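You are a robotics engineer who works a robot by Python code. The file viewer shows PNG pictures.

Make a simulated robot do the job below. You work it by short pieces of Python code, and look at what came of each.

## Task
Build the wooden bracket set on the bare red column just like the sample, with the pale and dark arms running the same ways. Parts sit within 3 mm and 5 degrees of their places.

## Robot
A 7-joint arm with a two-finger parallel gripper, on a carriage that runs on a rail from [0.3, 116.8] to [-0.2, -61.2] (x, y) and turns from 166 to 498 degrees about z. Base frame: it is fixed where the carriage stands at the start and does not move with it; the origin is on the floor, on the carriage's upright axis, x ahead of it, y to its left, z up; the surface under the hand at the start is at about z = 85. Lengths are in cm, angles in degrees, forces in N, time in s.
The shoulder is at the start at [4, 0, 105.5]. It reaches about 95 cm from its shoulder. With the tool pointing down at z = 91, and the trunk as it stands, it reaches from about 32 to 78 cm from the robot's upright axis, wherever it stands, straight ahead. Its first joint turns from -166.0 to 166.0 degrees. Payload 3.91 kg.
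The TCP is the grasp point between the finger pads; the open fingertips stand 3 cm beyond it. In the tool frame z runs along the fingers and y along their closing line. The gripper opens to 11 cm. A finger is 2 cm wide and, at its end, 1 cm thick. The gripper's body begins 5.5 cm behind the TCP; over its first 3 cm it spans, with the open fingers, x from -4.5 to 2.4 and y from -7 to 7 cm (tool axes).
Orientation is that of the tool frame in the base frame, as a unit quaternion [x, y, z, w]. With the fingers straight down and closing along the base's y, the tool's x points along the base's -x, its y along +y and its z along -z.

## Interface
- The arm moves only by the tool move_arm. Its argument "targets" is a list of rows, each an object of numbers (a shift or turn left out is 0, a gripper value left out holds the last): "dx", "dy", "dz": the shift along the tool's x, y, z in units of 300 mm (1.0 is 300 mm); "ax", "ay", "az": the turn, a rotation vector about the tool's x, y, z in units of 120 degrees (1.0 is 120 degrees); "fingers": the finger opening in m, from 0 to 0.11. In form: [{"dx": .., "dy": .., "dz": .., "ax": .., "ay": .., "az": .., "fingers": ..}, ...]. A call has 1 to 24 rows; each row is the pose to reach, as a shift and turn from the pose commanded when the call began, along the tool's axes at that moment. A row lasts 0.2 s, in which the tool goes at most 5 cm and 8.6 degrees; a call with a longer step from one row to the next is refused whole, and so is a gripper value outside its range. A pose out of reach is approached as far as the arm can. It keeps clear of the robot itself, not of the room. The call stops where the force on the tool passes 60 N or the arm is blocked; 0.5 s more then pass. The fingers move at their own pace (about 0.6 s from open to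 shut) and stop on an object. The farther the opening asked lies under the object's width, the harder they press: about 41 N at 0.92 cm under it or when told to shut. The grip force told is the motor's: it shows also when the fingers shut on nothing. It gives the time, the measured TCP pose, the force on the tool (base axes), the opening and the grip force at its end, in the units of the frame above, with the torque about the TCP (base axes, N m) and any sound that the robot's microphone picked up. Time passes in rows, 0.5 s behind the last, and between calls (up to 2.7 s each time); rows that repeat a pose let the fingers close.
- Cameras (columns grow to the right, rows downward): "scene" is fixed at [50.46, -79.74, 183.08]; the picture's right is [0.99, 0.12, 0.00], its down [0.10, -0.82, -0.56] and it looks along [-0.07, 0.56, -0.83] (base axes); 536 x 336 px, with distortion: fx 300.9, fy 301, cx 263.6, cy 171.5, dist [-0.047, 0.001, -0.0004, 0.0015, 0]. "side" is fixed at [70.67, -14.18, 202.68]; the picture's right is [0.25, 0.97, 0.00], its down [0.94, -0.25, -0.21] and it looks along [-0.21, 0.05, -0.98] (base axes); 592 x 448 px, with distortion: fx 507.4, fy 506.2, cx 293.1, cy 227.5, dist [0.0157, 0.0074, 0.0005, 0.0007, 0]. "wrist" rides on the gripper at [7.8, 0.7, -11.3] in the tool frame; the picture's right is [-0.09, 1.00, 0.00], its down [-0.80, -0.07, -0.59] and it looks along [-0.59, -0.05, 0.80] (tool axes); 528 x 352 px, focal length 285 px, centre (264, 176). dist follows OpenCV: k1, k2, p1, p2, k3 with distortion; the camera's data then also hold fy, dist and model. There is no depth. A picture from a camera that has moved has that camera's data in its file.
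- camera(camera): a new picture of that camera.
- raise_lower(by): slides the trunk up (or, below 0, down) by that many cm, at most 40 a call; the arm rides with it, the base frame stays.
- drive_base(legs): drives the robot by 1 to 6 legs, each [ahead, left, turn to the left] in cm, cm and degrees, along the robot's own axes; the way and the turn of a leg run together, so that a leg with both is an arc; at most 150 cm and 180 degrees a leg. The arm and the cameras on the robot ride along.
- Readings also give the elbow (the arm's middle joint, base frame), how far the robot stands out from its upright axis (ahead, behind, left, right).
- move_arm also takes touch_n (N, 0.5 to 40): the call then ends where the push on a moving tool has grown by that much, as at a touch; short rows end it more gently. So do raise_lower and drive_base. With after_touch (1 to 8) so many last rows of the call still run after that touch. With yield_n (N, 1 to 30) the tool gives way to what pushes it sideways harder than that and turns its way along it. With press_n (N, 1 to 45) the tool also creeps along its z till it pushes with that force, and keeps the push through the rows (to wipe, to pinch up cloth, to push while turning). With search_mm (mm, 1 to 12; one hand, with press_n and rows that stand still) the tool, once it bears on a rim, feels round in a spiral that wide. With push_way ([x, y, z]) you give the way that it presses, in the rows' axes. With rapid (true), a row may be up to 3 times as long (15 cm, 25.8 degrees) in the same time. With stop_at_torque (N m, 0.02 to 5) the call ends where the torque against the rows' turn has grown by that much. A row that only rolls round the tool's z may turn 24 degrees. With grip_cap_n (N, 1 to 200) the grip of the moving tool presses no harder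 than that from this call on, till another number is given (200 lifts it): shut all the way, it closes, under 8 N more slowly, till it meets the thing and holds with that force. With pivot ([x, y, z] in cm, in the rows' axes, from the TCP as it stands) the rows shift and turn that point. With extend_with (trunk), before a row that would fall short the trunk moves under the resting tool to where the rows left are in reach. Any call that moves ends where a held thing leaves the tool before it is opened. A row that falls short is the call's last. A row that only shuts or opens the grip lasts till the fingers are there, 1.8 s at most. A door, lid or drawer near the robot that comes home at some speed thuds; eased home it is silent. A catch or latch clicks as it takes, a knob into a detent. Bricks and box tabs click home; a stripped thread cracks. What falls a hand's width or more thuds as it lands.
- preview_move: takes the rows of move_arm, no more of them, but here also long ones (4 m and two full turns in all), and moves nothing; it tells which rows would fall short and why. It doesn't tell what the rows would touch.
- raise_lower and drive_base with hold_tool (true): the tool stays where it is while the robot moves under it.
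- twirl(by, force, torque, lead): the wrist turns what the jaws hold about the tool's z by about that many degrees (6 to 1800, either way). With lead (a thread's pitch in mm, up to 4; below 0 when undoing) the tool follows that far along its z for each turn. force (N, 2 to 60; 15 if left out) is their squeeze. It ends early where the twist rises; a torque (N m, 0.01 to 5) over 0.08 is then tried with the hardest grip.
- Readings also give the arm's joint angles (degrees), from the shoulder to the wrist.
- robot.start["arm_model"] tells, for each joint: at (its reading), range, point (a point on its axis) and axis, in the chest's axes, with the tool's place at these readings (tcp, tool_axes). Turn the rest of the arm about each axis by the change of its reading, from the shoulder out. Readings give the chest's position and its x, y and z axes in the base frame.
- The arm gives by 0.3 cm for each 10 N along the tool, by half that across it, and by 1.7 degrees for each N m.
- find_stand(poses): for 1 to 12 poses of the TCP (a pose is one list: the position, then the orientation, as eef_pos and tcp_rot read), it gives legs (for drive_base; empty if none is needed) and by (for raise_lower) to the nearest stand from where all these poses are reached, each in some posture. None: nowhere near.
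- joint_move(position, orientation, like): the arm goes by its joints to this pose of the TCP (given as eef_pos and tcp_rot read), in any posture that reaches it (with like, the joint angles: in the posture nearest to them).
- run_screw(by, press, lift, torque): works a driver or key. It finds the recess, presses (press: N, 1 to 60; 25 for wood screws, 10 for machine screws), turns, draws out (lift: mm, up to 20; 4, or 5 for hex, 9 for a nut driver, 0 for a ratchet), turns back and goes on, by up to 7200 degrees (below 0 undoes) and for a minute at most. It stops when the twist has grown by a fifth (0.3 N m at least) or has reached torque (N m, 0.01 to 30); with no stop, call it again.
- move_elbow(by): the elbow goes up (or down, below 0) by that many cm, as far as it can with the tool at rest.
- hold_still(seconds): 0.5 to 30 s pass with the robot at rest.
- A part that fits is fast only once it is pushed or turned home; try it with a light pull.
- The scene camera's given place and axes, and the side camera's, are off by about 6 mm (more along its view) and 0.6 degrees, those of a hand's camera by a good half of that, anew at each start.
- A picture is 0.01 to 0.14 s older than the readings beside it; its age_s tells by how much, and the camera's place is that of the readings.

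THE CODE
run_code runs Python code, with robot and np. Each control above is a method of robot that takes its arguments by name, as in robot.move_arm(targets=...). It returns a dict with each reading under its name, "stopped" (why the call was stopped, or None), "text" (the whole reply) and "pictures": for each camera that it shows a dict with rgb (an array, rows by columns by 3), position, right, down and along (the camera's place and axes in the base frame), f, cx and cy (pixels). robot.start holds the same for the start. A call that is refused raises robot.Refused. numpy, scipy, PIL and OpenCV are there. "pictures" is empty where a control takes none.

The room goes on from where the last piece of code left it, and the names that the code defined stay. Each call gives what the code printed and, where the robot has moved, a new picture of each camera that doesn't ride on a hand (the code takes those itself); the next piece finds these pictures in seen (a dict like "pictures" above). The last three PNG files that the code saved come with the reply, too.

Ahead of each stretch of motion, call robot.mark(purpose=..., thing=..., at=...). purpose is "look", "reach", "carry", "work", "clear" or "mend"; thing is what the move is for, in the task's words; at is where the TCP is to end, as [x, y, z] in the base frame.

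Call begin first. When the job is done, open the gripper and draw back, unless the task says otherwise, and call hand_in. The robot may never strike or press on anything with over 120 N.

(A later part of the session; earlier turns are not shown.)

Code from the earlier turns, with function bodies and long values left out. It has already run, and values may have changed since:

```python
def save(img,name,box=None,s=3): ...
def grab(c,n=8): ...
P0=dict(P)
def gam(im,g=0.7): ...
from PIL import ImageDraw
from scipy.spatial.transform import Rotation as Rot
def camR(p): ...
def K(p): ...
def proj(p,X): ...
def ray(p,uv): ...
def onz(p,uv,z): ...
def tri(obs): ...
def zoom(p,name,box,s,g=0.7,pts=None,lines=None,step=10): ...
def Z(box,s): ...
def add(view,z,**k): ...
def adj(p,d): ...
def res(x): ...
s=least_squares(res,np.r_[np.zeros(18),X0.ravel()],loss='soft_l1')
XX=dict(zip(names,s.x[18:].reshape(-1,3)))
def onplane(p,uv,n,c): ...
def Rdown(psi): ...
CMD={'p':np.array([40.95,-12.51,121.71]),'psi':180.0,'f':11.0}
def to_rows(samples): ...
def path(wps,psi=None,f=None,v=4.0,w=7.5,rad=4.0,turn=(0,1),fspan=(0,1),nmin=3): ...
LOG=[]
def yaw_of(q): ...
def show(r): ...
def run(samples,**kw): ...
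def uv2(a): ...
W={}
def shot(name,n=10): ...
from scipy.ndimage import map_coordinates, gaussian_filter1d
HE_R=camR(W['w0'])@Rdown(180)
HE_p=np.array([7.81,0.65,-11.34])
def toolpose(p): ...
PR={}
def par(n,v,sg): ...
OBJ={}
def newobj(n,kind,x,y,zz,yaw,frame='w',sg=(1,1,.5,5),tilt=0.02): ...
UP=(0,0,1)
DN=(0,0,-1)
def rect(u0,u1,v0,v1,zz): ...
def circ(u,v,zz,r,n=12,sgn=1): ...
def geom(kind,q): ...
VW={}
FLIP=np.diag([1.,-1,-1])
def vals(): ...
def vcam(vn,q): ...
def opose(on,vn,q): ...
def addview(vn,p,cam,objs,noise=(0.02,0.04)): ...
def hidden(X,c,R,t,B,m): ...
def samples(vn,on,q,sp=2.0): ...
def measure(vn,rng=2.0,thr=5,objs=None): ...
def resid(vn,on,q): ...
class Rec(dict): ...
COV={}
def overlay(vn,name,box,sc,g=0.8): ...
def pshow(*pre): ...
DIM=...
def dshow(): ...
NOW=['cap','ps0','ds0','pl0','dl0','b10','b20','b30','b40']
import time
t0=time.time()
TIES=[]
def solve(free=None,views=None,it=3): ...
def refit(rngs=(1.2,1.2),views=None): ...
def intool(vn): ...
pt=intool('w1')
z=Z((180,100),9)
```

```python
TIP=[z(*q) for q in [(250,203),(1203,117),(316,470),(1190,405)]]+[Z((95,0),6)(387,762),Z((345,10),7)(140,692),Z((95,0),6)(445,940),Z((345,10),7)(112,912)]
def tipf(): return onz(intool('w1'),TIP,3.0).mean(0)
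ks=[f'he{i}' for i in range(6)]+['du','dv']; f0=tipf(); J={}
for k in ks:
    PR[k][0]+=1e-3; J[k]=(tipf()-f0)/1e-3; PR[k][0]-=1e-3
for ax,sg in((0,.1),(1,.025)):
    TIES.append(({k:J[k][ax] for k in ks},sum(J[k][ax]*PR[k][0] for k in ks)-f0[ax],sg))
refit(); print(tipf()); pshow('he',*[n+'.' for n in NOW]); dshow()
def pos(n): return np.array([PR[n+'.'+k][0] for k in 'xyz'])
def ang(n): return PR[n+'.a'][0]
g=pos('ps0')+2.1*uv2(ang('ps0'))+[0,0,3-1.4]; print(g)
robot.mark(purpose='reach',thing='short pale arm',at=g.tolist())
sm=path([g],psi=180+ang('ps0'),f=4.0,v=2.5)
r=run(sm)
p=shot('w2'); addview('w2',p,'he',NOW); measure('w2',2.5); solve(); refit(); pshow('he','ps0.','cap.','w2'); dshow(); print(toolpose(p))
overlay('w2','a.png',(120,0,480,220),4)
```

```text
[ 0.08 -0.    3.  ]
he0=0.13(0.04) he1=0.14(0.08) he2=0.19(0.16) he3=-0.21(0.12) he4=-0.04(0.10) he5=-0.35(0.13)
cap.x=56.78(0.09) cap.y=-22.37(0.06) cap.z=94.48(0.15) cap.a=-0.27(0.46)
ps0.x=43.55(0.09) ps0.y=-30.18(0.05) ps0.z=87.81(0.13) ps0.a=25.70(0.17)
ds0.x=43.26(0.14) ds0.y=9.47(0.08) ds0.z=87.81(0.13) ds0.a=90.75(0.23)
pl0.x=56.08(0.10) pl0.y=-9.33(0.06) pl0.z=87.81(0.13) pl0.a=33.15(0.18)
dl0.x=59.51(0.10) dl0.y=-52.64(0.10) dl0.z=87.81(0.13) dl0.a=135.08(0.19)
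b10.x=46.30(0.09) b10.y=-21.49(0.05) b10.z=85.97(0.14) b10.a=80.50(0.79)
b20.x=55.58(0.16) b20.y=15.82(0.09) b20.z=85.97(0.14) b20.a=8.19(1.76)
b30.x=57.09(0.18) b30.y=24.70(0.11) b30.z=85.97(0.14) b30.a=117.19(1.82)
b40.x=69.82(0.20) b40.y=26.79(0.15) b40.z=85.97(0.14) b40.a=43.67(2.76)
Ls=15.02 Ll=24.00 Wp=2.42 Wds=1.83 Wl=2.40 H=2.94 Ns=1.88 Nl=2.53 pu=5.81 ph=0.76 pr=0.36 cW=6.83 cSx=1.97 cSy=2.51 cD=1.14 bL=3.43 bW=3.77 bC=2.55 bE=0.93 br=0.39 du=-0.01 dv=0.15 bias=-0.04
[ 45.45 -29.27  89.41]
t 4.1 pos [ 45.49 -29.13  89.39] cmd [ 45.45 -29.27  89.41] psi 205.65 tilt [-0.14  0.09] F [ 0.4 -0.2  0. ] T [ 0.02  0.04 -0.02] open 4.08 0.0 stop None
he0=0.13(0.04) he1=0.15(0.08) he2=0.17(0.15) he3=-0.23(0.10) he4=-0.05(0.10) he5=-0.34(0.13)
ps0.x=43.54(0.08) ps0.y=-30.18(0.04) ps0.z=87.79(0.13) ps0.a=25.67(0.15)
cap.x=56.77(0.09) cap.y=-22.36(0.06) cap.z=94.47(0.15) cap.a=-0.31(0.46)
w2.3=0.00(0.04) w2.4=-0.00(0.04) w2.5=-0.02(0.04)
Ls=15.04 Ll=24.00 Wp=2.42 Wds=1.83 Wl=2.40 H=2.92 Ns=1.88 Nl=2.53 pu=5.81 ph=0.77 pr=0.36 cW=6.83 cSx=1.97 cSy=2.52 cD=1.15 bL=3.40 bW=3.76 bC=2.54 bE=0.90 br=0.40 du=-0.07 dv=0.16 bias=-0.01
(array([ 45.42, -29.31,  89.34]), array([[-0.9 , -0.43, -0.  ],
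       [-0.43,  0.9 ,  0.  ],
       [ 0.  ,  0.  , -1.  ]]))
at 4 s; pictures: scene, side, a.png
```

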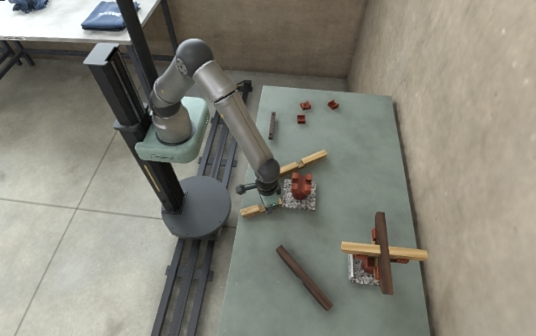

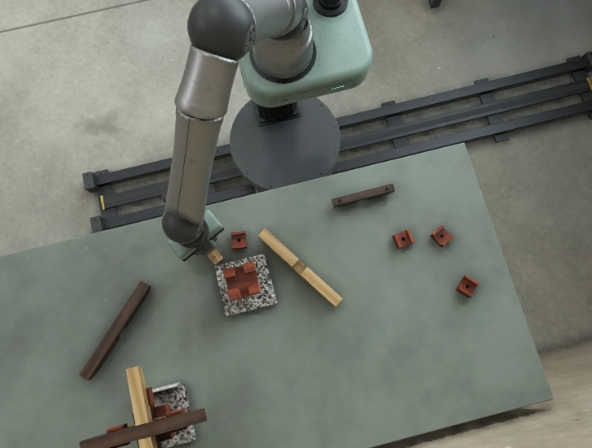

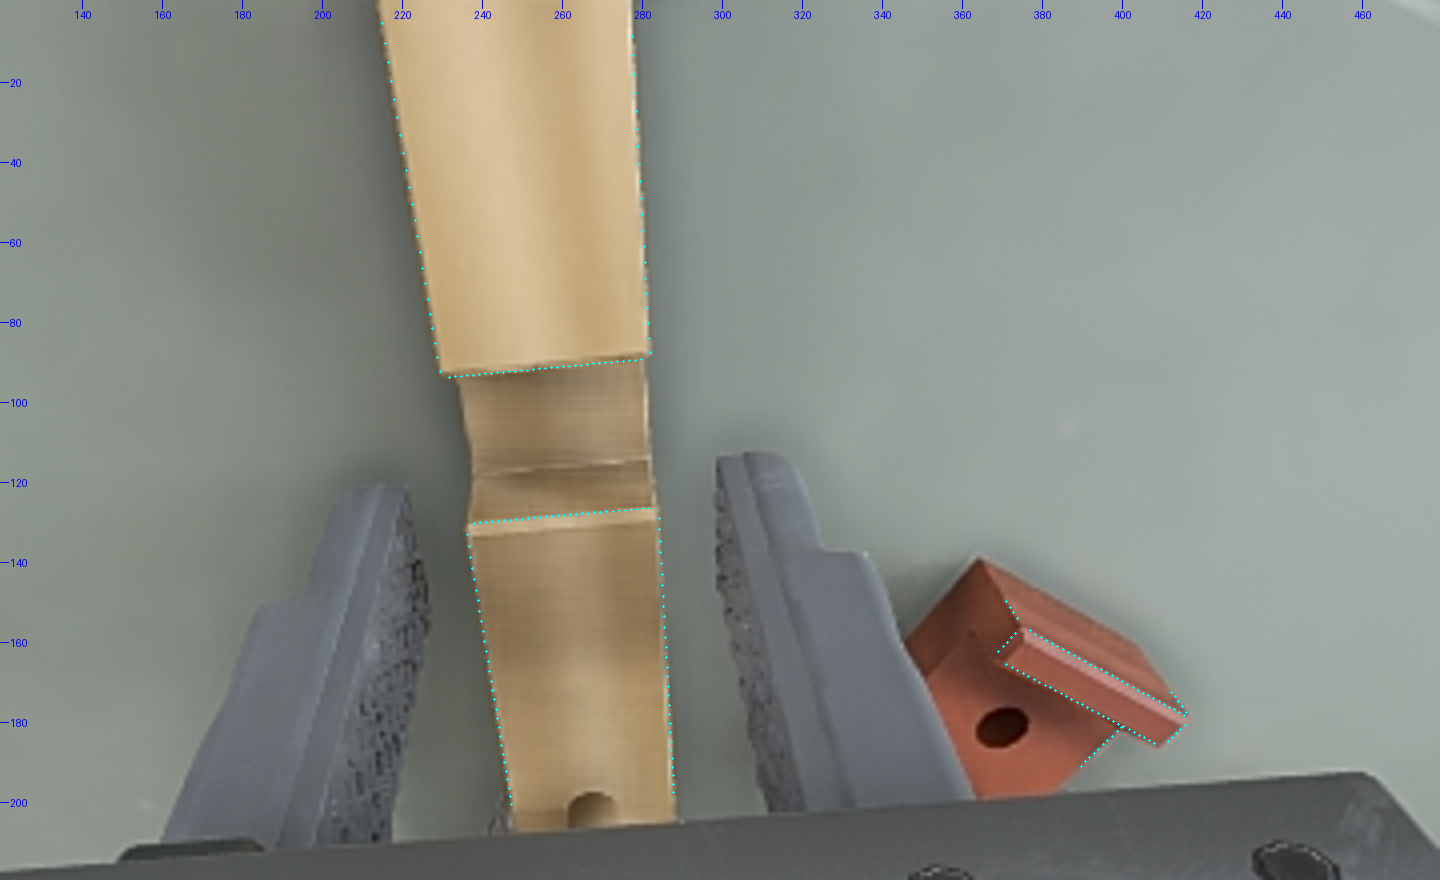

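```python
def grip(f,**kw): return run([[*CMD['p'],CMD['psi'],f]],**kw)
r=grip(0)
p=shot('w3')
def held(new,old,vn_p,tilt=(0.5,1.0)):
    tp,tR=toolpose(vn_p); A=tR@FLIP; t=A.T@(pos(old)-tp); a=(ang(old)-np.degrees(np.arctan2(A[1,0],A[0,0]))+90)%180-90
    newobj(new,OBJ[old][0],*t,a,frame='t',sg=(.3,.3,.15,2),tilt=tilt); NOW[NOW.index(old)]=new; print('expected in hand',t,a)
held('psH','ps0',p); addview('w3',p,'he',NOW); measure('w3',2.5); solve(); refit(views=['w3']); pshow('psH.')
assert 1.9<r['opening']<2.6
psi=270+ang('cap')
def target(hn,c,psi): 
    A=Rdown(psi)@FLIP; return np.array(c,float)-A@pos(hn)
T=target('psH',pos('cap')+[0,0,-PR['cD'][0]+PR['H'][0]],psi); print(T)
robot.mark(purpose='carry',thing='short pale arm',at=T.tolist())
sm=path([CMD['p']+[0,0,14],[T[0],T[1],104],T+[0,0,2.2]],psi=psi,rad=4,turn=(0.2,0.95))
r=run(sm)
p=shot('w4'); addview('w4',p,'he',NOW)
overlay('w4','a.png',(120,0,420,220),5)
```

```text
t 4.7 pos [ 45.5  -29.13  89.4 ] cmd [ 45.45 -29.27  89.41] psi 205.65 tilt [-0.14  0.09] F [0.  0.4 0.1] T [0.01 0.02 0.02] open 2.28 40.9 stop None
expected in hand [ 2.08 -0.02 -1.56] -0.006738904042094873
psH.x=2.07(0.08) psH.y=-0.01(0.03) psH.z=-1.59(0.10) psH.a=-0.16(0.21) psH.r=-0.02(0.48) psH.p=0.02(0.76)
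[ 56.8  -20.29  97.85]
t 7.8 pos [ 56.89 -20.34 100.  ] cmd [ 56.8  -20.29 100.05] psi 269.51 tilt [0. 0.] F [-0.3 -0.4 -0.3] T [ 0.04 -0.02  0.02] open 2.28 40.8 stop None
at 8 s; pictures: scene, side, a.png
```

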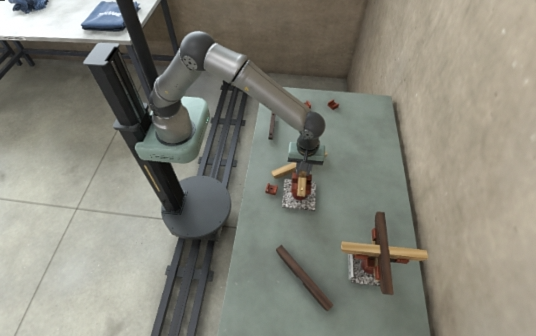

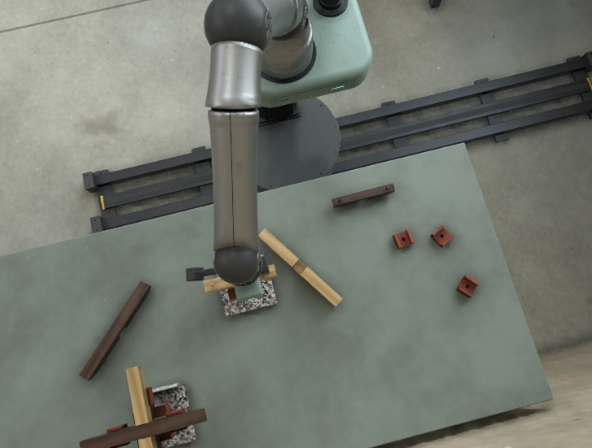

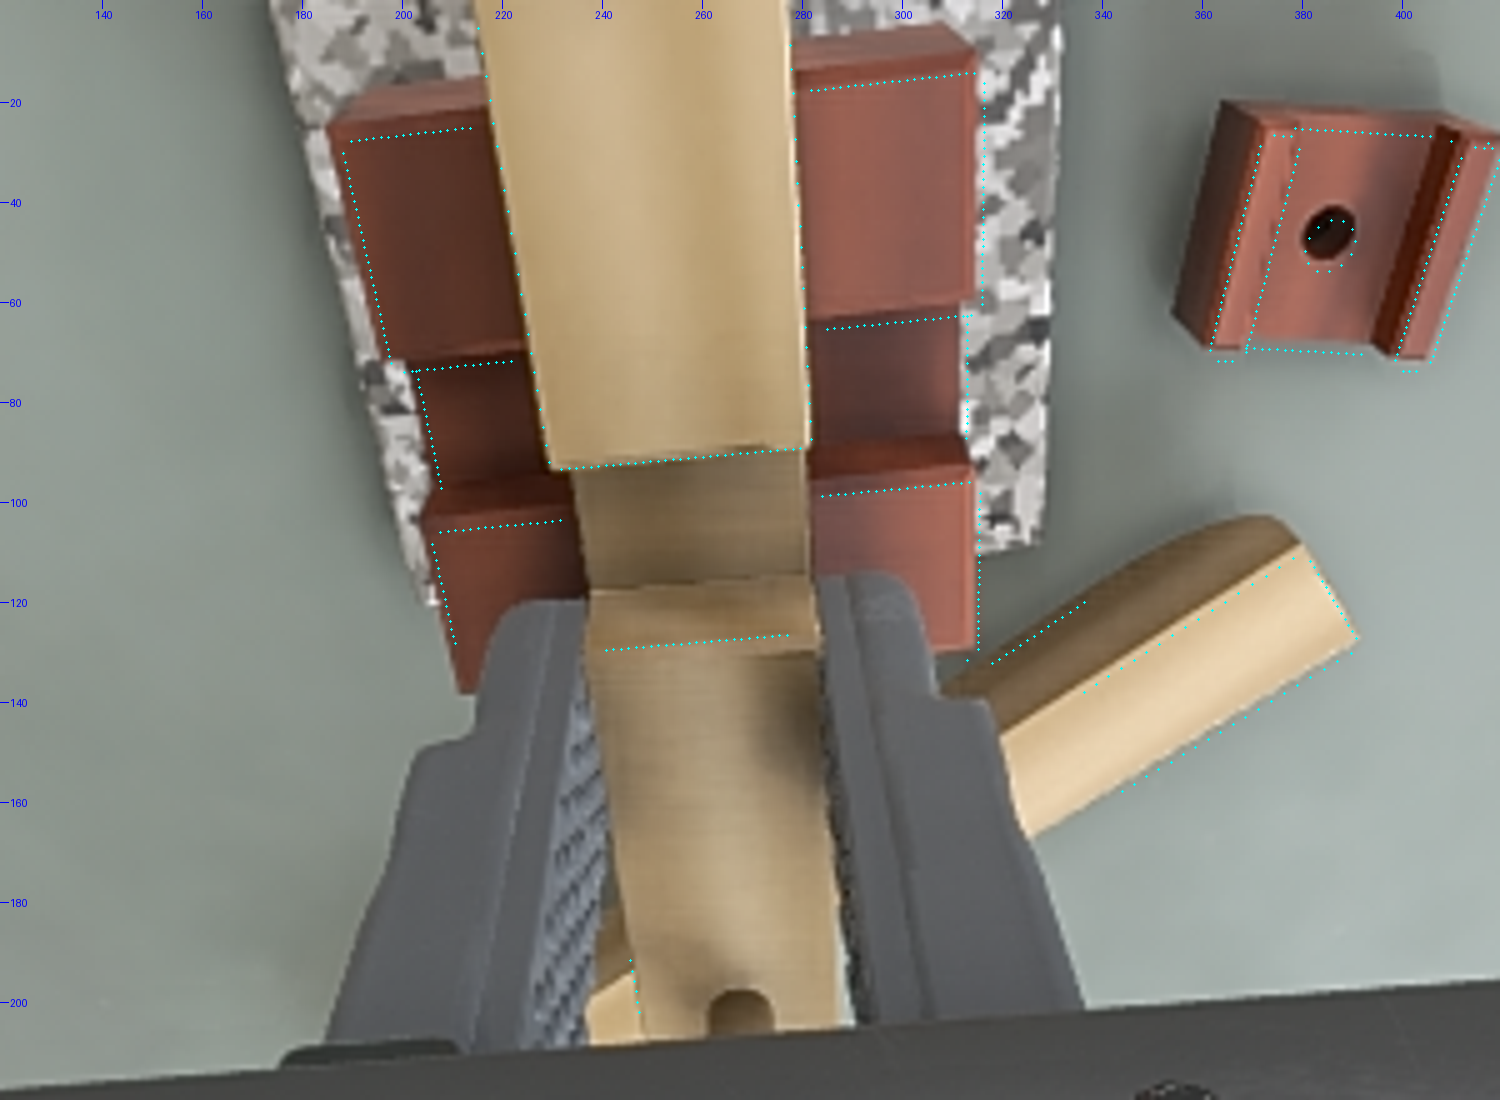

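```python
for n,v in [('chA',.07),('chN',.15),('chC',.12),('chCi',.15),('chB',.1),('chBi',.12)]: par(n,v,.04); DIM.append(n)
geom0=geom
_gc={}
def geom(kind,q):
    E,B=geom0(kind,q); mid=(E[:,0]+E[:,1])/2; ln=np.linalg.norm(E[:,0]-E[:,1],axis=1)
    top=(E[:,2,2]>.5)&(ln>.3); inner=(mid*E[:,3]).sum(1)<0; c=np.zeros(len(E))
    if kind=='cap': top&=mid[:,2]>-.1; c=np.where(inner,q['chCi'],q['chC'])
    elif kind=='blk': top&=mid[:,2]>.1; c=np.where(inner,q['chBi'],q['chB'])
    else: c=np.where(inner,q['chN'],q['chA'])
    A=E[top].copy(); Bb=E[top].copy(); cc=c[top][:,None]; nc=(A[:,2]+A[:,3])/2**.5
    for k in(0,1): A[:,k]-=A[:,3]*cc; Bb[:,k]-=Bb[:,2]*cc
    A[:,3]=nc; Bb[:,2]=nc; _gc[kind]=len(A)
    return np.concatenate([A,Bb,E[~top]]),B
samples0=samples
def samples(vn,on,q,sp=2.0):
    v=VW[vn]; p=vcam(vn,q); kind=OBJ[on][0]; E,_=geom(kind,q); nA=_gc[kind]; R,t=opose(on,vn,q)
    A=E[:,0]@R.T+t; Bp=E[:,1]@R.T+t; a=proj(p,A); b=proj(p,Bp); ei=[];tt=[]
    for i in range(len(E)):
        if min((A[i]-p['position'])@p['along'],(Bp[i]-p['position'])@p['along'])<1: continue
        l=np.linalg.norm(a[i]-b[i]); l3=np.linalg.norm(A[i]-Bp[i])
        if l3<0.3: ts=[.5] if l>1.1 else []
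        elif l<6: continue
        else: ts=np.linspace(2.7/l,1-2.7/l,min(40,max(1,int((l-5)/sp)+1)))
        ei+=[i]*len(ts); tt+=list(ts)
    if not ei: return None
    ei=np.array(ei);tt=np.array(tt); X=A[ei]+(Bp-A)[ei]*tt[:,None]; uv=proj(p,X)
    pe=np.where(ei<nA,ei+nA,np.where(ei<2*nA,ei-nA,ei)); X2=A[pe]+(Bp-A)[pe]*tt[:,None]
    nc=np.where((ei<nA)[:,None],E[ei,3],E[ei,2])@R.T
    Xo=(X+X2)/2+nc*np.linalg.norm(X-X2,axis=1)[:,None]/2   # sharp corner, for the occlusion test
    Hh,Ww=p['rgb'].shape[:2]; ok=(uv[:,0]>5)&(uv[:,0]<Ww-6)&(uv[:,1]>5)&(uv[:,1]<Hh-6)
    for o2 in v['objs']:
        R2,t2=opose(o2,vn,q); ok&=~hidden(Xo,p['position'],R2,t2,geom0(OBJ[o2][0],q)[1],-0.02 if o2==on else 0.12)
    if v['cam']=='he':
        tp,tR=toolpose(v['p']); o=v['p']['open']/2
        FB=np.array([(-1,1,o,o+1.15,-6,3),(-1,1,-o-1.15,-o,-6,3),(-1.2,1.2,o,o+1.6,-6,.5),(-1.2,1.2,-o-1.6,-o,-6,.5)])
        ok&=~hidden(X,p['position'],tR,tp,FB,0.15); ok&=uv[:,1]<220-0.073*uv[:,0]
    dv=p['position']-X; ff=lambda e,k:((E[e,k]@R.T)*dv).sum(1)>0
    f1,f2=ff(ei,2),ff(ei,3); psil=ff(pe,2)^ff(pe,3); sil=f1^f2; ok&=f1|f2
    d=(b-a)[ei]; n=np.c_[-d[:,1],d[:,0]]; n/=np.linalg.norm(n,axis=1)[:,None]+1e-9
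    sep=np.abs(((proj(p,X2)-uv)*n).sum(1)); ok&=~((pe!=ei)&~sil&psil&(sep<3.5))
    out=proj(p,X+0.01*(E[ei,2]+E[ei,3])@R.T)-uv; n*=np.where((out*n).sum(1)<0,-1,1)[:,None]
    return dict(ei=ei[ok],t=tt[ok],uv=uv[ok],n=n[ok],sil=sil[ok])
measure('w4',3.5); solve(it=6); measure('w4',2.5); solve(); refit((1.5,1.5,1.2,1.2,1.2))
pshow('he','cap.','psH.','ps0.','w4'); dshow(); print(tipf(),toolpose(W['w4'])[0])
for vn in VW: print(vn,{on:round(float(np.median(np.abs(resid(vn,on,vals())))),2) for on in VW[vn]['obs']},[round(PR[f'{vn}.{i}'][0],3) for i in range(6)] if vn+'.0' in PR else '')
overlay('w4','a.png',(150,0,440,200),5); overlay('w0','b.png',(175,115,245,182),12)
```

```text
he0=0.12(0.03) he1=0.16(0.06) he2=0.34(0.09) he3=-0.14(0.09) he4=0.01(0.09) he5=-0.49(0.11)
cap.x=56.89(0.03) cap.y=-22.38(0.04) cap.z=94.51(0.10) cap.a=-0.23(0.16)
psH.x=1.98(0.05) psH.y=0.00(0.02) psH.z=-1.63(0.10) psH.a=-0.29(0.17) psH.r=0.02(0.46) psH.p=0.10(0.64)
ps0.x=43.64(0.04) ps0.y=-30.16(0.03) ps0.z=87.76(0.09) ps0.a=25.52(0.14)
w4.3=-0.01(0.04) w4.4=0.00(0.04) w4.5=0.01(0.04)
Ls=14.99 Ll=23.99 Wp=2.40 Wds=1.82 Wl=2.39 H=2.97 Ns=1.85 Nl=2.53 pu=5.85 ph=0.70 pr=0.35 cW=6.86 cSx=1.89 cSy=2.48 cD=1.30 bL=3.39 bW=3.79 bC=2.56 bE=1.00 br=0.41 du=-0.10 dv=0.19 bias=-0.01 chA=0.00 chN=0.01 chC=0.13 chCi=0.14 chB=0.11 chBi=0.11
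[ 0.02 -0.02  3.  ] [ 56.77 -20.42 100.09]
side0 {'cap': 0.39, 'ps0': 0.2, 'ds0': 0.19, 'pl0': 0.3, 'dl0': 0.1, 'b10': 0.24, 'b20': 0.21, 'b30': 0.21, 'b40': 0.31} 
scene0 {'cap': 0.22, 'ps0': 0.19, 'ds0': 0.2, 'pl0': 0.12, 'dl0': 0.1, 'b10': 0.51, 'b20': 0.39, 'b40': 0.34} 
w0 {'cap': 0.33, 'ps0': 0.16, 'ds0': 0.29, 'pl0': 0.21, 'dl0': 0.2, 'b10': 0.21, 'b20': 0.39, 'b30': 0.32, 'b40': 0.18} [np.float64(0.003), np.float64(-0.002), np.float64(0.001), np.float64(-0.009), np.float64(-0.005), np.float64(0.019)]
w1 {'ps0': 0.12, 'pl0': 0.19, 'dl0': 0.1, 'b10': 0.11} [np.float64(0.005), np.float64(0.008), np.float64(0.01), np.float64(0.005), np.float64(-0.004), np.float64(0.01)]
w2 {'ps0': 0.18, 'b10': 0.19} [np.float64(-0.007), np.float64(0.008), np.float64(-0.011), np.float64(0.004), np.float64(-0.004), np.float64(-0.024)]
w3 {'psH': 0.18, 'b10': 0.1} [np.float64(0.003), np.float64(-0.001), np.float64(-0.0), np.float64(-0.001), np.float64(-0.001), np.float64(-0.001)]
w4 {'cap': 0.19, 'psH': 0.19, 'pl0': 0.11, 'b10': 0.21} [np.float64(-0.003), np.float64(-0.013), np.float64(0.001), np.float64(-0.012), np.float64(0.003), np.float64(0.008)]
at 8 s; pictures: a.png, b.png
```

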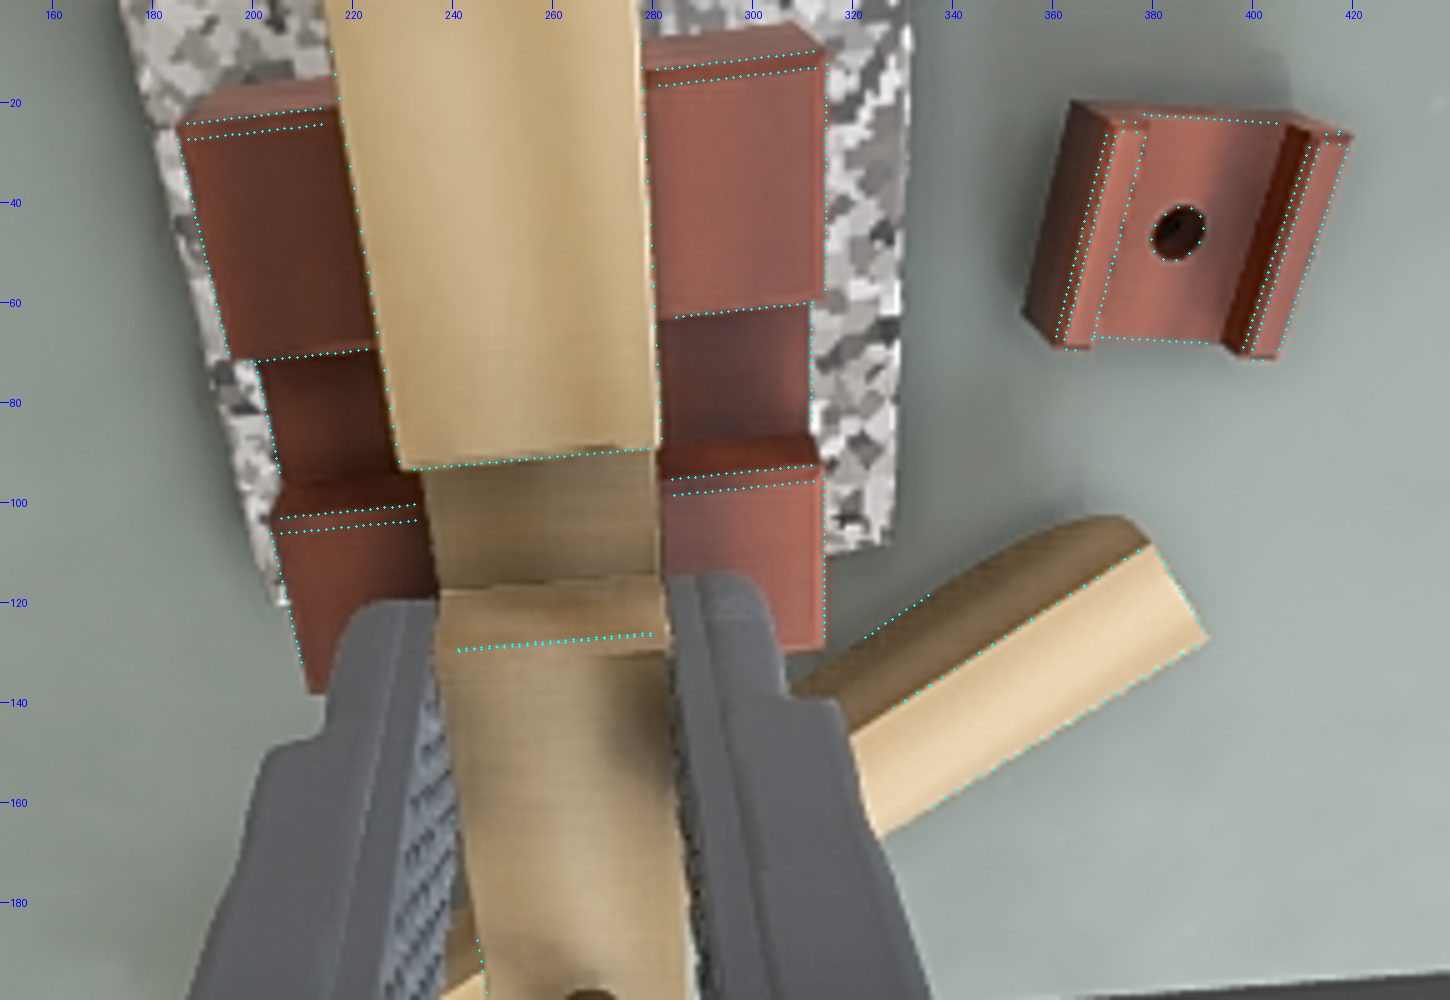

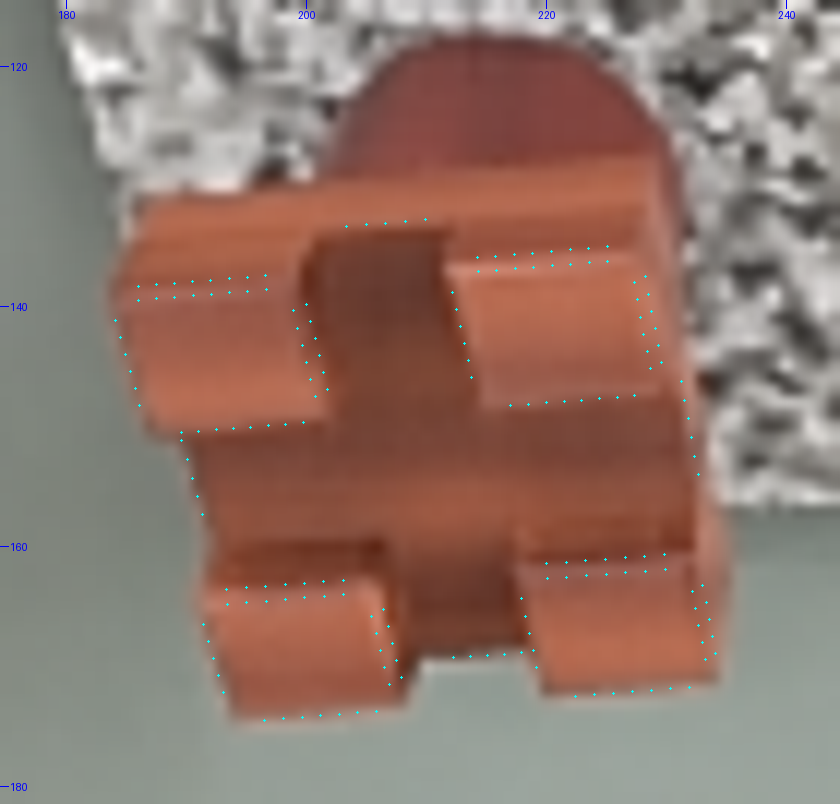

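```python
PR['chN']=[.15,.15,.004]; PR['chA']=[.03,.03,.015]
PR['psH.x'][0]-=.06; PR['ps0.x'][0]+=.055; PR['ps0.y'][0]+=.025
refit((1.5,1.2,1.2,1.2))
pshow('he','cap.','psH.','ps0.'); dshow()
def heldworld(hn,vn):
    R,t=opose(hn,vn,vals()); return t,np.degrees(np.arctan2(R[1,0],R[0,0]))%360,np.degrees(R[:2,2])
def seenworld(on,vn):
    R,t=opose(on,vn,vals()); return t,np.degrees(np.arctan2(R[1,0],R[0,0]))
print(heldworld('psH','w3'),heldworld('psH','w4'),seenworld('cap','w4'))
overlay('w4','a.png',(180,50,330,150),9)
```

```text
he0=0.12(0.03) he1=0.13(0.06) he2=0.34(0.09) he3=-0.09(0.09) he4=0.00(0.09) he5=-0.50(0.11)
cap.x=56.89(0.03) cap.y=-22.39(0.04) cap.z=94.50(0.10) cap.a=-0.25(0.16)
psH.x=1.95(0.05) psH.y=0.00(0.02) psH.z=-1.61(0.10) psH.a=-0.26(0.18) psH.r=0.02(0.47) psH.p=0.23(0.66)
ps0.x=43.66(0.04) ps0.y=-30.15(0.03) ps0.z=87.78(0.09) ps0.a=25.51(0.14)
Ls=14.98 Ll=24.02 Wp=2.40 Wds=1.81 Wl=2.39 H=2.97 Ns=1.86 Nl=2.48 pu=5.83 ph=0.70 pr=0.34 cW=6.86 cSx=1.90 cSy=2.47 cD=1.30 bL=3.40 bW=3.79 bC=2.56 bE=1.01 br=0.41 du=-0.05 dv=0.21 bias=-0.00 chA=0.01 chN=0.15 chC=0.13 chCi=0.14 chB=0.12 chBi=0.11
(array([ 43.67, -30.15,  87.75]), np.float64(205.42412952856532), array([-0.01, -0.14])) (array([ 56.76, -22.37,  98.49]), np.float64(269.1899340470175), array([-0.05, -0.17])) (array([ 56.89, -22.41,  94.5 ]), np.float64(-0.24755697779885458))
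at 8 s; pictures: a.png
```

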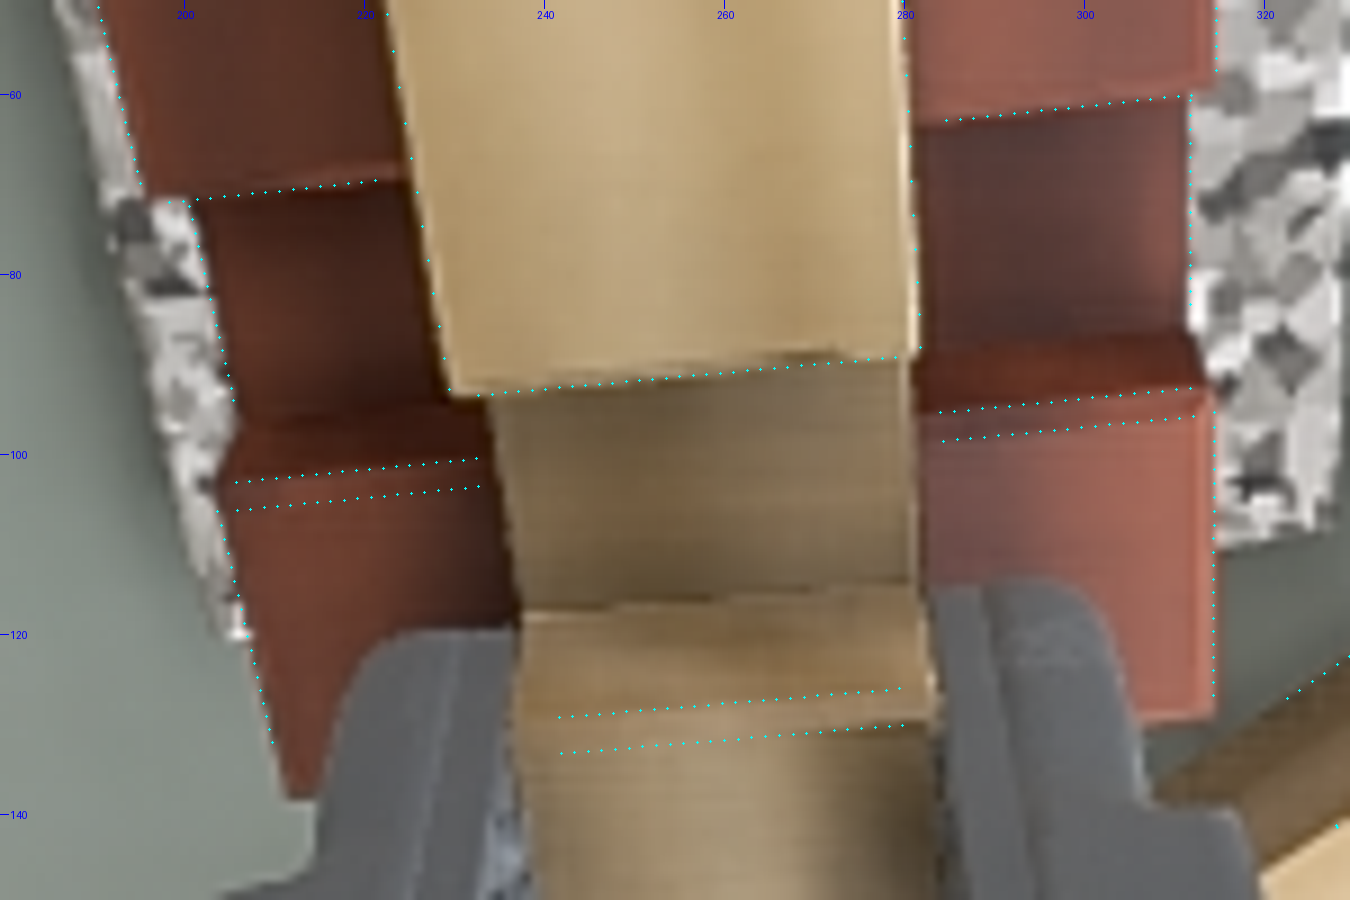

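```python
def correct(hn,vn,c,a):
    """commanded pose that brings the held part to centre c and yaw a"""
    t,ya,_=heldworld(hn,vn); da=(a-ya+90)%180-90; tp,_=toolpose(VW[vn]['p'])
    t2=tp+Rot.from_euler('z',da,degrees=True).apply(t-tp)
    return CMD['p']+np.array(c)-t2,CMD['psi']+da
def lower(T,psi,over=0.2,touch=6,first=0.5,step=0.3,last=0.12):
    zs=[CMD['p'][2]-first]
    while zs[-1]>T[2]-over+1e-6: zs.append(max(T[2]-over,zs[-1]-(step if zs[-1]-step>T[2]+0.15 else last)))
    return run([[T[0],T[1],q,psi,CMD['f']] for q in zs],touch_n=touch)
c,a=seenworld('cap','w4'); c[2]+=PR['H'][0]-PR['cD'][0]
T,psi=correct('psH','w4',c,270+a); psi-=0.1; print(T,psi)
robot.mark(purpose='carry',thing='short pale arm',at=T.tolist())
r=lower(T,psi)
p=shot('w5'); addview('w5',p,'he',NOW); measure('w5',2.5); solve(); refit(views=['w5'])
print(toolpose(p)[0],heldworld('psH','w5'),seenworld('cap','w5'))
overlay('w5','a.png',(150,0,440,200),5)
```

```text
[ 56.91 -20.33  97.73] 270.14939701456007
t 10.6 pos [ 56.99 -20.41  97.87] cmd [ 56.99 -20.41  97.87] psi 270.08 tilt [ 0.   -0.16] F [ 1.  -0.2 -0.2] T [-0.03  0.02  0.02] open 2.28 40.7 stop stopped in row 11: the force on the tool changed by as much as was asked; the commanded pose now lies on the row's line, as far along as the tool got
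time: 10.6
eef_pos: [56.99, -20.41, 97.87]
tcp_rot: [0.708, -0.707, 0.001, 0.001]
contact_force: [1.0, -0.2, -0.2]
ft_torque: [-0.03, 0.02, 0.02]
opening: 2.28
finger_force: 40.7
joint angles: [29.2, 34.6, 11.7, 88.9, -8.0, 57.4, -105.1]
elbow: [25.97, -11.16, 134.53]
joints allow a turn about the tool's z of: [320.0, -100.0]
trunk travel left (down, up): [-50.0, 9.0]
robot x, y, heading: [-0.39, -0.19, 0.0]
stands out: [62.5, 20.9, 137.8, 82.2]
chest position: [-0.03, -0.01, 105.43]
chest axes: [[1.0, 0.0, 0.0], [0.0, 1.0, 0.0], [0.0, 0.0, 1.0]]
stopped in row 11: the force on the tool changed by as much as was asked; the commanded pose now lies on the row's line, as far along as the tool got
[ 56.81 -20.43  98.1 ] (array([ 56.79, -22.43,  96.53]), np.float64(269.7737799511677), array([-0.02, -0.2 ])) (array([ 56.86, -22.34,  94.57]), np.float64(-0.20534542053372098))
at 11 s; pictures: scene, side, a.png
```

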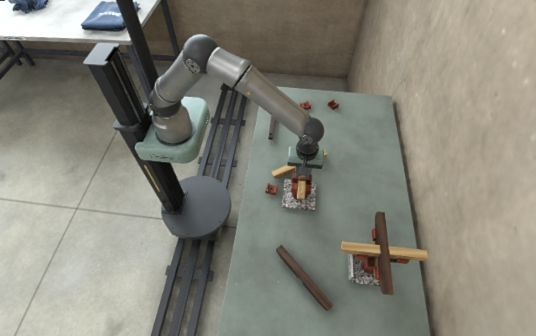

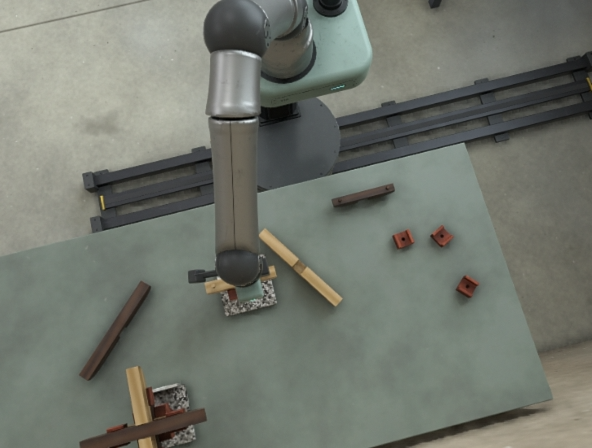

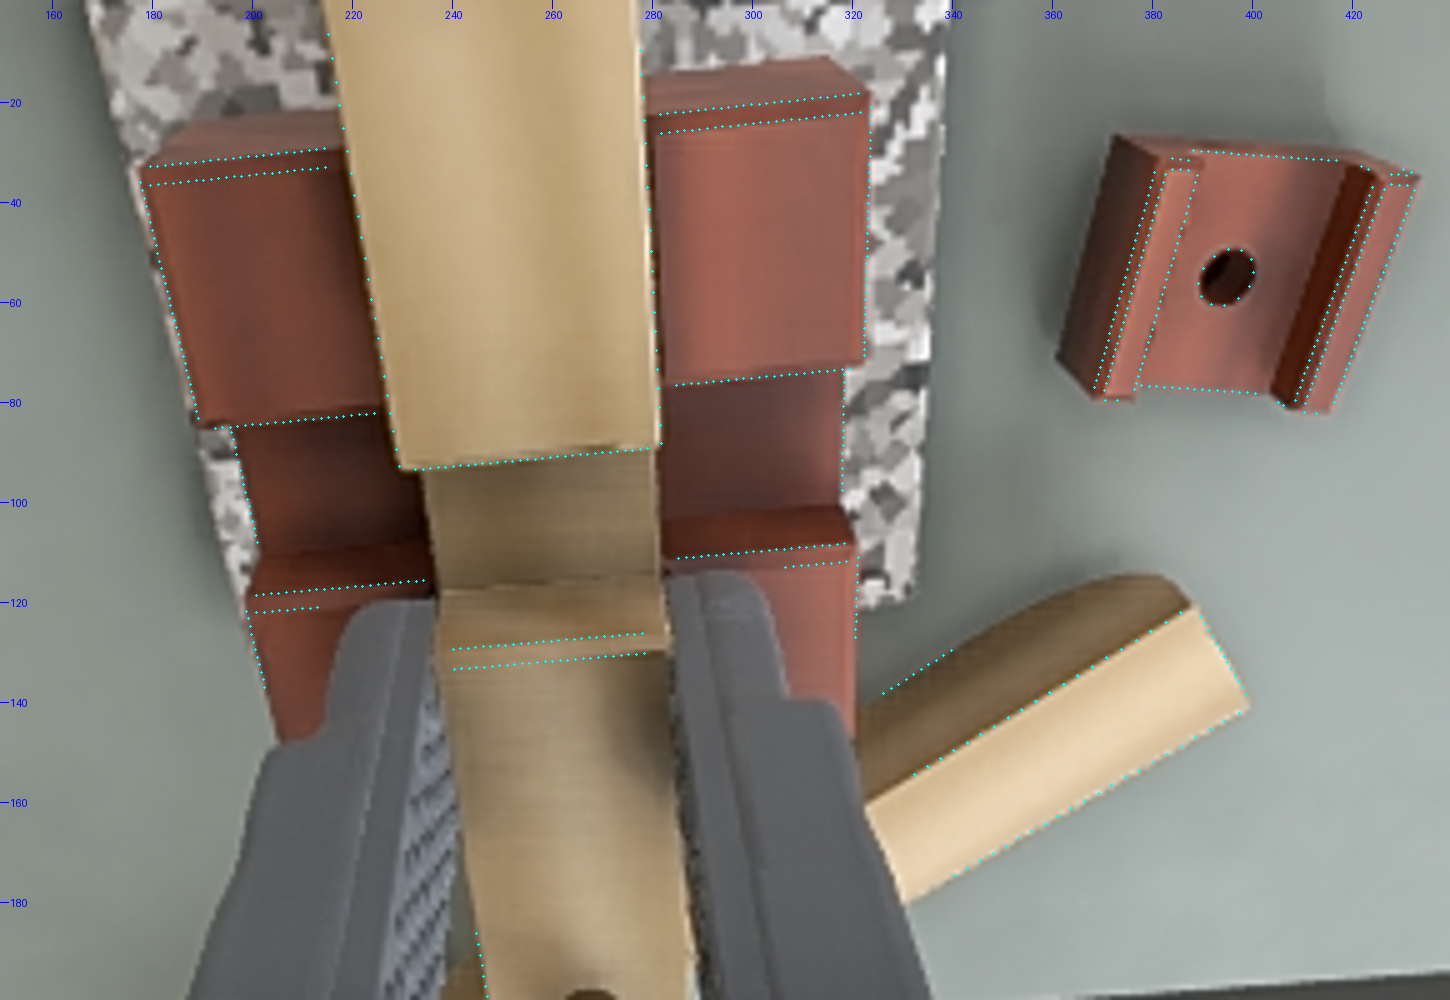

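```python
for vn in VW:
    if vn+'.0' in PR:
        for i in range(6): PR[f'{vn}.{i}'][2]=0.08 if i<3 else 0.12
refit((1.5,1.2,1.2))
def truetool(vn):
    tp,tR=toolpose(VW[vn]['p']); return tp-np.array([PR[f'{vn}.{i}'][0] for i in range(3)])
for vn in VW:
    if vn+'.0' in PR:
        p=VW[vn]['p']; tp,tR=toolpose(p); c=p['cmd'][0]
        print(vn,'cmd',c,'read',p['eef']-c,'cam',tp-c,'vis',truetool(vn)-c,'camtilt',np.degrees(tR[:2,2]),'yaw %.2f'%(np.degrees(np.arctan2(tR[1,0],tR[0,0]))%360-p['cmd'][1]),'rot',np.array([PR[f'{vn}.{i}'][0] for i in range(3,6)]))
pshow('he','cap.','psH.','ps0.'); dshow()
print(heldworld('psH','w5'),seenworld('cap','w5'))
print(heldworld('psH','w4'),seenworld('cap','w4'))
print([robot.camera(camera='wrist')['pictures']['wrist']['position'] for i in range(2)], W['w5']['position'])
print(robot.preview_move(targets=[{'dz':0.0}]).keys())
```

```text
w0 cmd [ 40.95 -12.51 121.71] read [-0.02  0.02 -0.01] cam [-0. -0.  0.] vis [-0.02  0.    0.01] camtilt [-0. -0.] yaw 0.00 rot [-0.03 -0.03  0.06]
w1 cmd [ 45.35 -29.54  98.  ] read [-0.01  0.16  0.14] cam [-0.09  0.02  0.  ] vis [-0.09 -0.01  0.01] camtilt [-0.21 -0.03] yaw 0.03 rot [-0.04  0.01  0.01]
w2 cmd [ 45.45 -29.27  89.41] read [ 0.04  0.14 -0.02] cam [-0.03 -0.03 -0.08] vis [-0.03 -0.07 -0.03] camtilt [-0.21  0.08] yaw -0.04 rot [ 0.03 -0.02 -0.05]
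w3 cmd [ 45.45 -29.27  89.41] read [ 0.05  0.14 -0.01] cam [-0.02 -0.03 -0.07] vis [-0.02 -0.05 -0.06] camtilt [-0.21  0.06] yaw -0.02 rot [-0.01 -0.    0.  ]
w4 cmd [ 56.8  -20.29 100.05] read [ 0.09 -0.05 -0.05] cam [-0.03 -0.13  0.04] vis [-0.03 -0.06  0.05] camtilt [ 0.03 -0.06] yaw -0.24 rot [-0.05 -0.02  0.03]
w5 cmd [ 56.99 -20.41  97.87] read [0. 0. 0.] cam [-0.18 -0.02  0.23] vis [-0.17 -0.03  0.12] camtilt [-0.06  0.  ] yaw -0.13 rot [0.06 0.05 0.01]
he0=0.13(0.04) he1=0.13(0.07) he2=0.28(0.11) he3=-0.10(0.12) he4=-0.04(0.13) he5=-0.33(0.14)
cap.x=56.87(0.05) cap.y=-22.36(0.06) cap.z=94.55(0.11) cap.a=-0.09(0.18)
psH.x=1.97(0.06) psH.y=-0.01(0.03) psH.z=-1.60(0.10) psH.a=-0.07(0.19) psH.r=0.07(0.45) psH.p=0.25(0.62)
ps0.x=43.64(0.06) ps0.y=-30.17(0.05) ps0.z=87.81(0.10) ps0.a=25.68(0.17)
Ls=14.99 Ll=24.02 Wp=2.41 Wds=1.82 Wl=2.40 H=2.98 Ns=1.87 Nl=2.48 pu=5.83 ph=0.71 pr=0.35 cW=6.88 cSx=1.89 cSy=2.48 cD=1.30 bL=3.42 bW=3.81 bC=2.56 bE=1.00 br=0.41 du=-0.05 dv=0.11 bias=-0.04 chA=0.01 chN=0.15 chC=0.14 chCi=0.15 chB=0.11 chBi=0.11
(array([ 56.79, -22.4 ,  96.5 ]), np.float64(269.87935832142597), array([-0.01, -0.25])) (array([ 56.86, -22.35,  94.66]), np.float64(-0.0716020663199178))
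(array([ 56.74, -22.39,  98.5 ]), np.float64(269.37760351482643), array([-0.1 , -0.19])) (array([ 56.88, -22.44,  94.54]), np.float64(-0.057927426421235786))
[array([ 56.16, -28.24, 109.44]), array([ 56.16, -28.24, 109.44])] [ 56.16 -28.24 109.44]
dict_keys(['stopped', 'text', 'every row is in reach', 'pictures'])
at 11 s; pictures: scene, side
```

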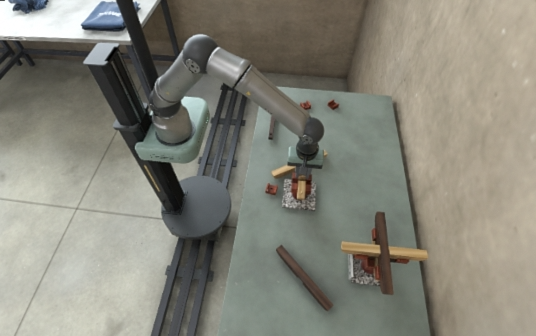

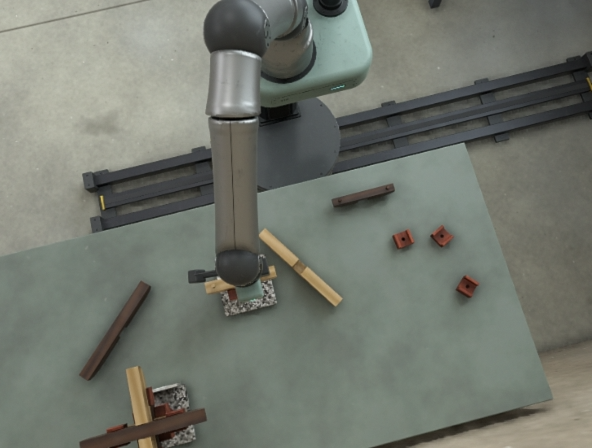

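```python
CMD['p']=np.array([56.88,-20.36,97.95])
def addview(vn,p,cam,objs,noise=(0.08,0.12)):
    VW[vn]=dict(p=p,cam=cam,objs=list(objs),obs={})
    if cam=='he':
        for i in range(6): par(f'{vn}.{i}',0,noise[0] if i<3 else noise[1])
def run(samples,**kw):
    samples=np.array(samples)
    for i in range(0,len(samples),24):
        ch=samples[i:i+24]
        r=robot.move_arm(targets=to_rows(ch),**kw); LOG.append(r)
        CMD['p']=ch[-1][:3].copy(); CMD['psi']=ch[-1][3]; CMD['f']=ch[-1][4]
        if r['stopped']:
            if 'touch_n' in kw: CMD['p'][2]=r['eef_pos'][2]
            else:
                CMD['p']=np.array(r['eef_pos'],float); CMD['psi']+=((yaw_of(r['tcp_rot'])[0]-CMD['psi']+180)%360-180)
                show(r); raise RuntimeError(r['text'])
            break
    show(r)
    for k in r:
        if 'sound' in k or 'hear' in k: print(k,r[k])
    return r
r=run([[*(CMD['p']+[.03,.05,-.15]),CMD['psi'],0]])
robot.mark(purpose='clear',thing='short pale arm',at=(CMD['p']+[0,0,5]).tolist())
r=grip(4.0)
def placed(new,old,vn):
    t,a,_=heldworld(old,vn); newobj(new,OBJ[old][0],*t,a,sg=(.3,.3,.3,3),tilt=0.3); NOW[NOW.index(old)]=new; VW[vn]['objs']=list(NOW)
p=shot('w6'); addview('w6',p,'he',NOW); placed('ps1','psH','w6'); measure('w6',2.5); solve(); refit(views=['w6'])
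pshow('cap.','ps1.'); print(truetool('w6')-CMD['p'])
overlay('w6','a.png',(150,0,440,200),5)
```

```text
t 10.8 pos [ 56.99 -20.41  97.86] cmd [ 56.91 -20.31  97.8 ] psi 270.08 tilt [ 0.   -0.16] F [-0.3 -0.2  2.7] T [-0.1   0.04  0.  ] open 2.28 41.2 stop None
t 11.4 pos [ 56.89 -20.25  97.79] cmd [ 56.91 -20.31  97.8 ] psi 270.08 tilt [ 0.   -0.16] F [ 0.8 -0.8  2.1] T [ 0.03 -0.04  0.04] open 3.98 0.4 stop None
cap.x=56.88(0.04) cap.y=-22.35(0.06) cap.z=94.55(0.10) cap.a=-0.05(0.17)
ps1.x=56.82(0.05) ps1.y=-22.39(0.06) ps1.z=96.38(0.10) ps1.a=269.91(0.18) ps1.r=-0.01(0.30) ps1.p=-0.05(0.27)
[-0.09 -0.12  0.06]
at 11 s; pictures: scene, side, a.png
```

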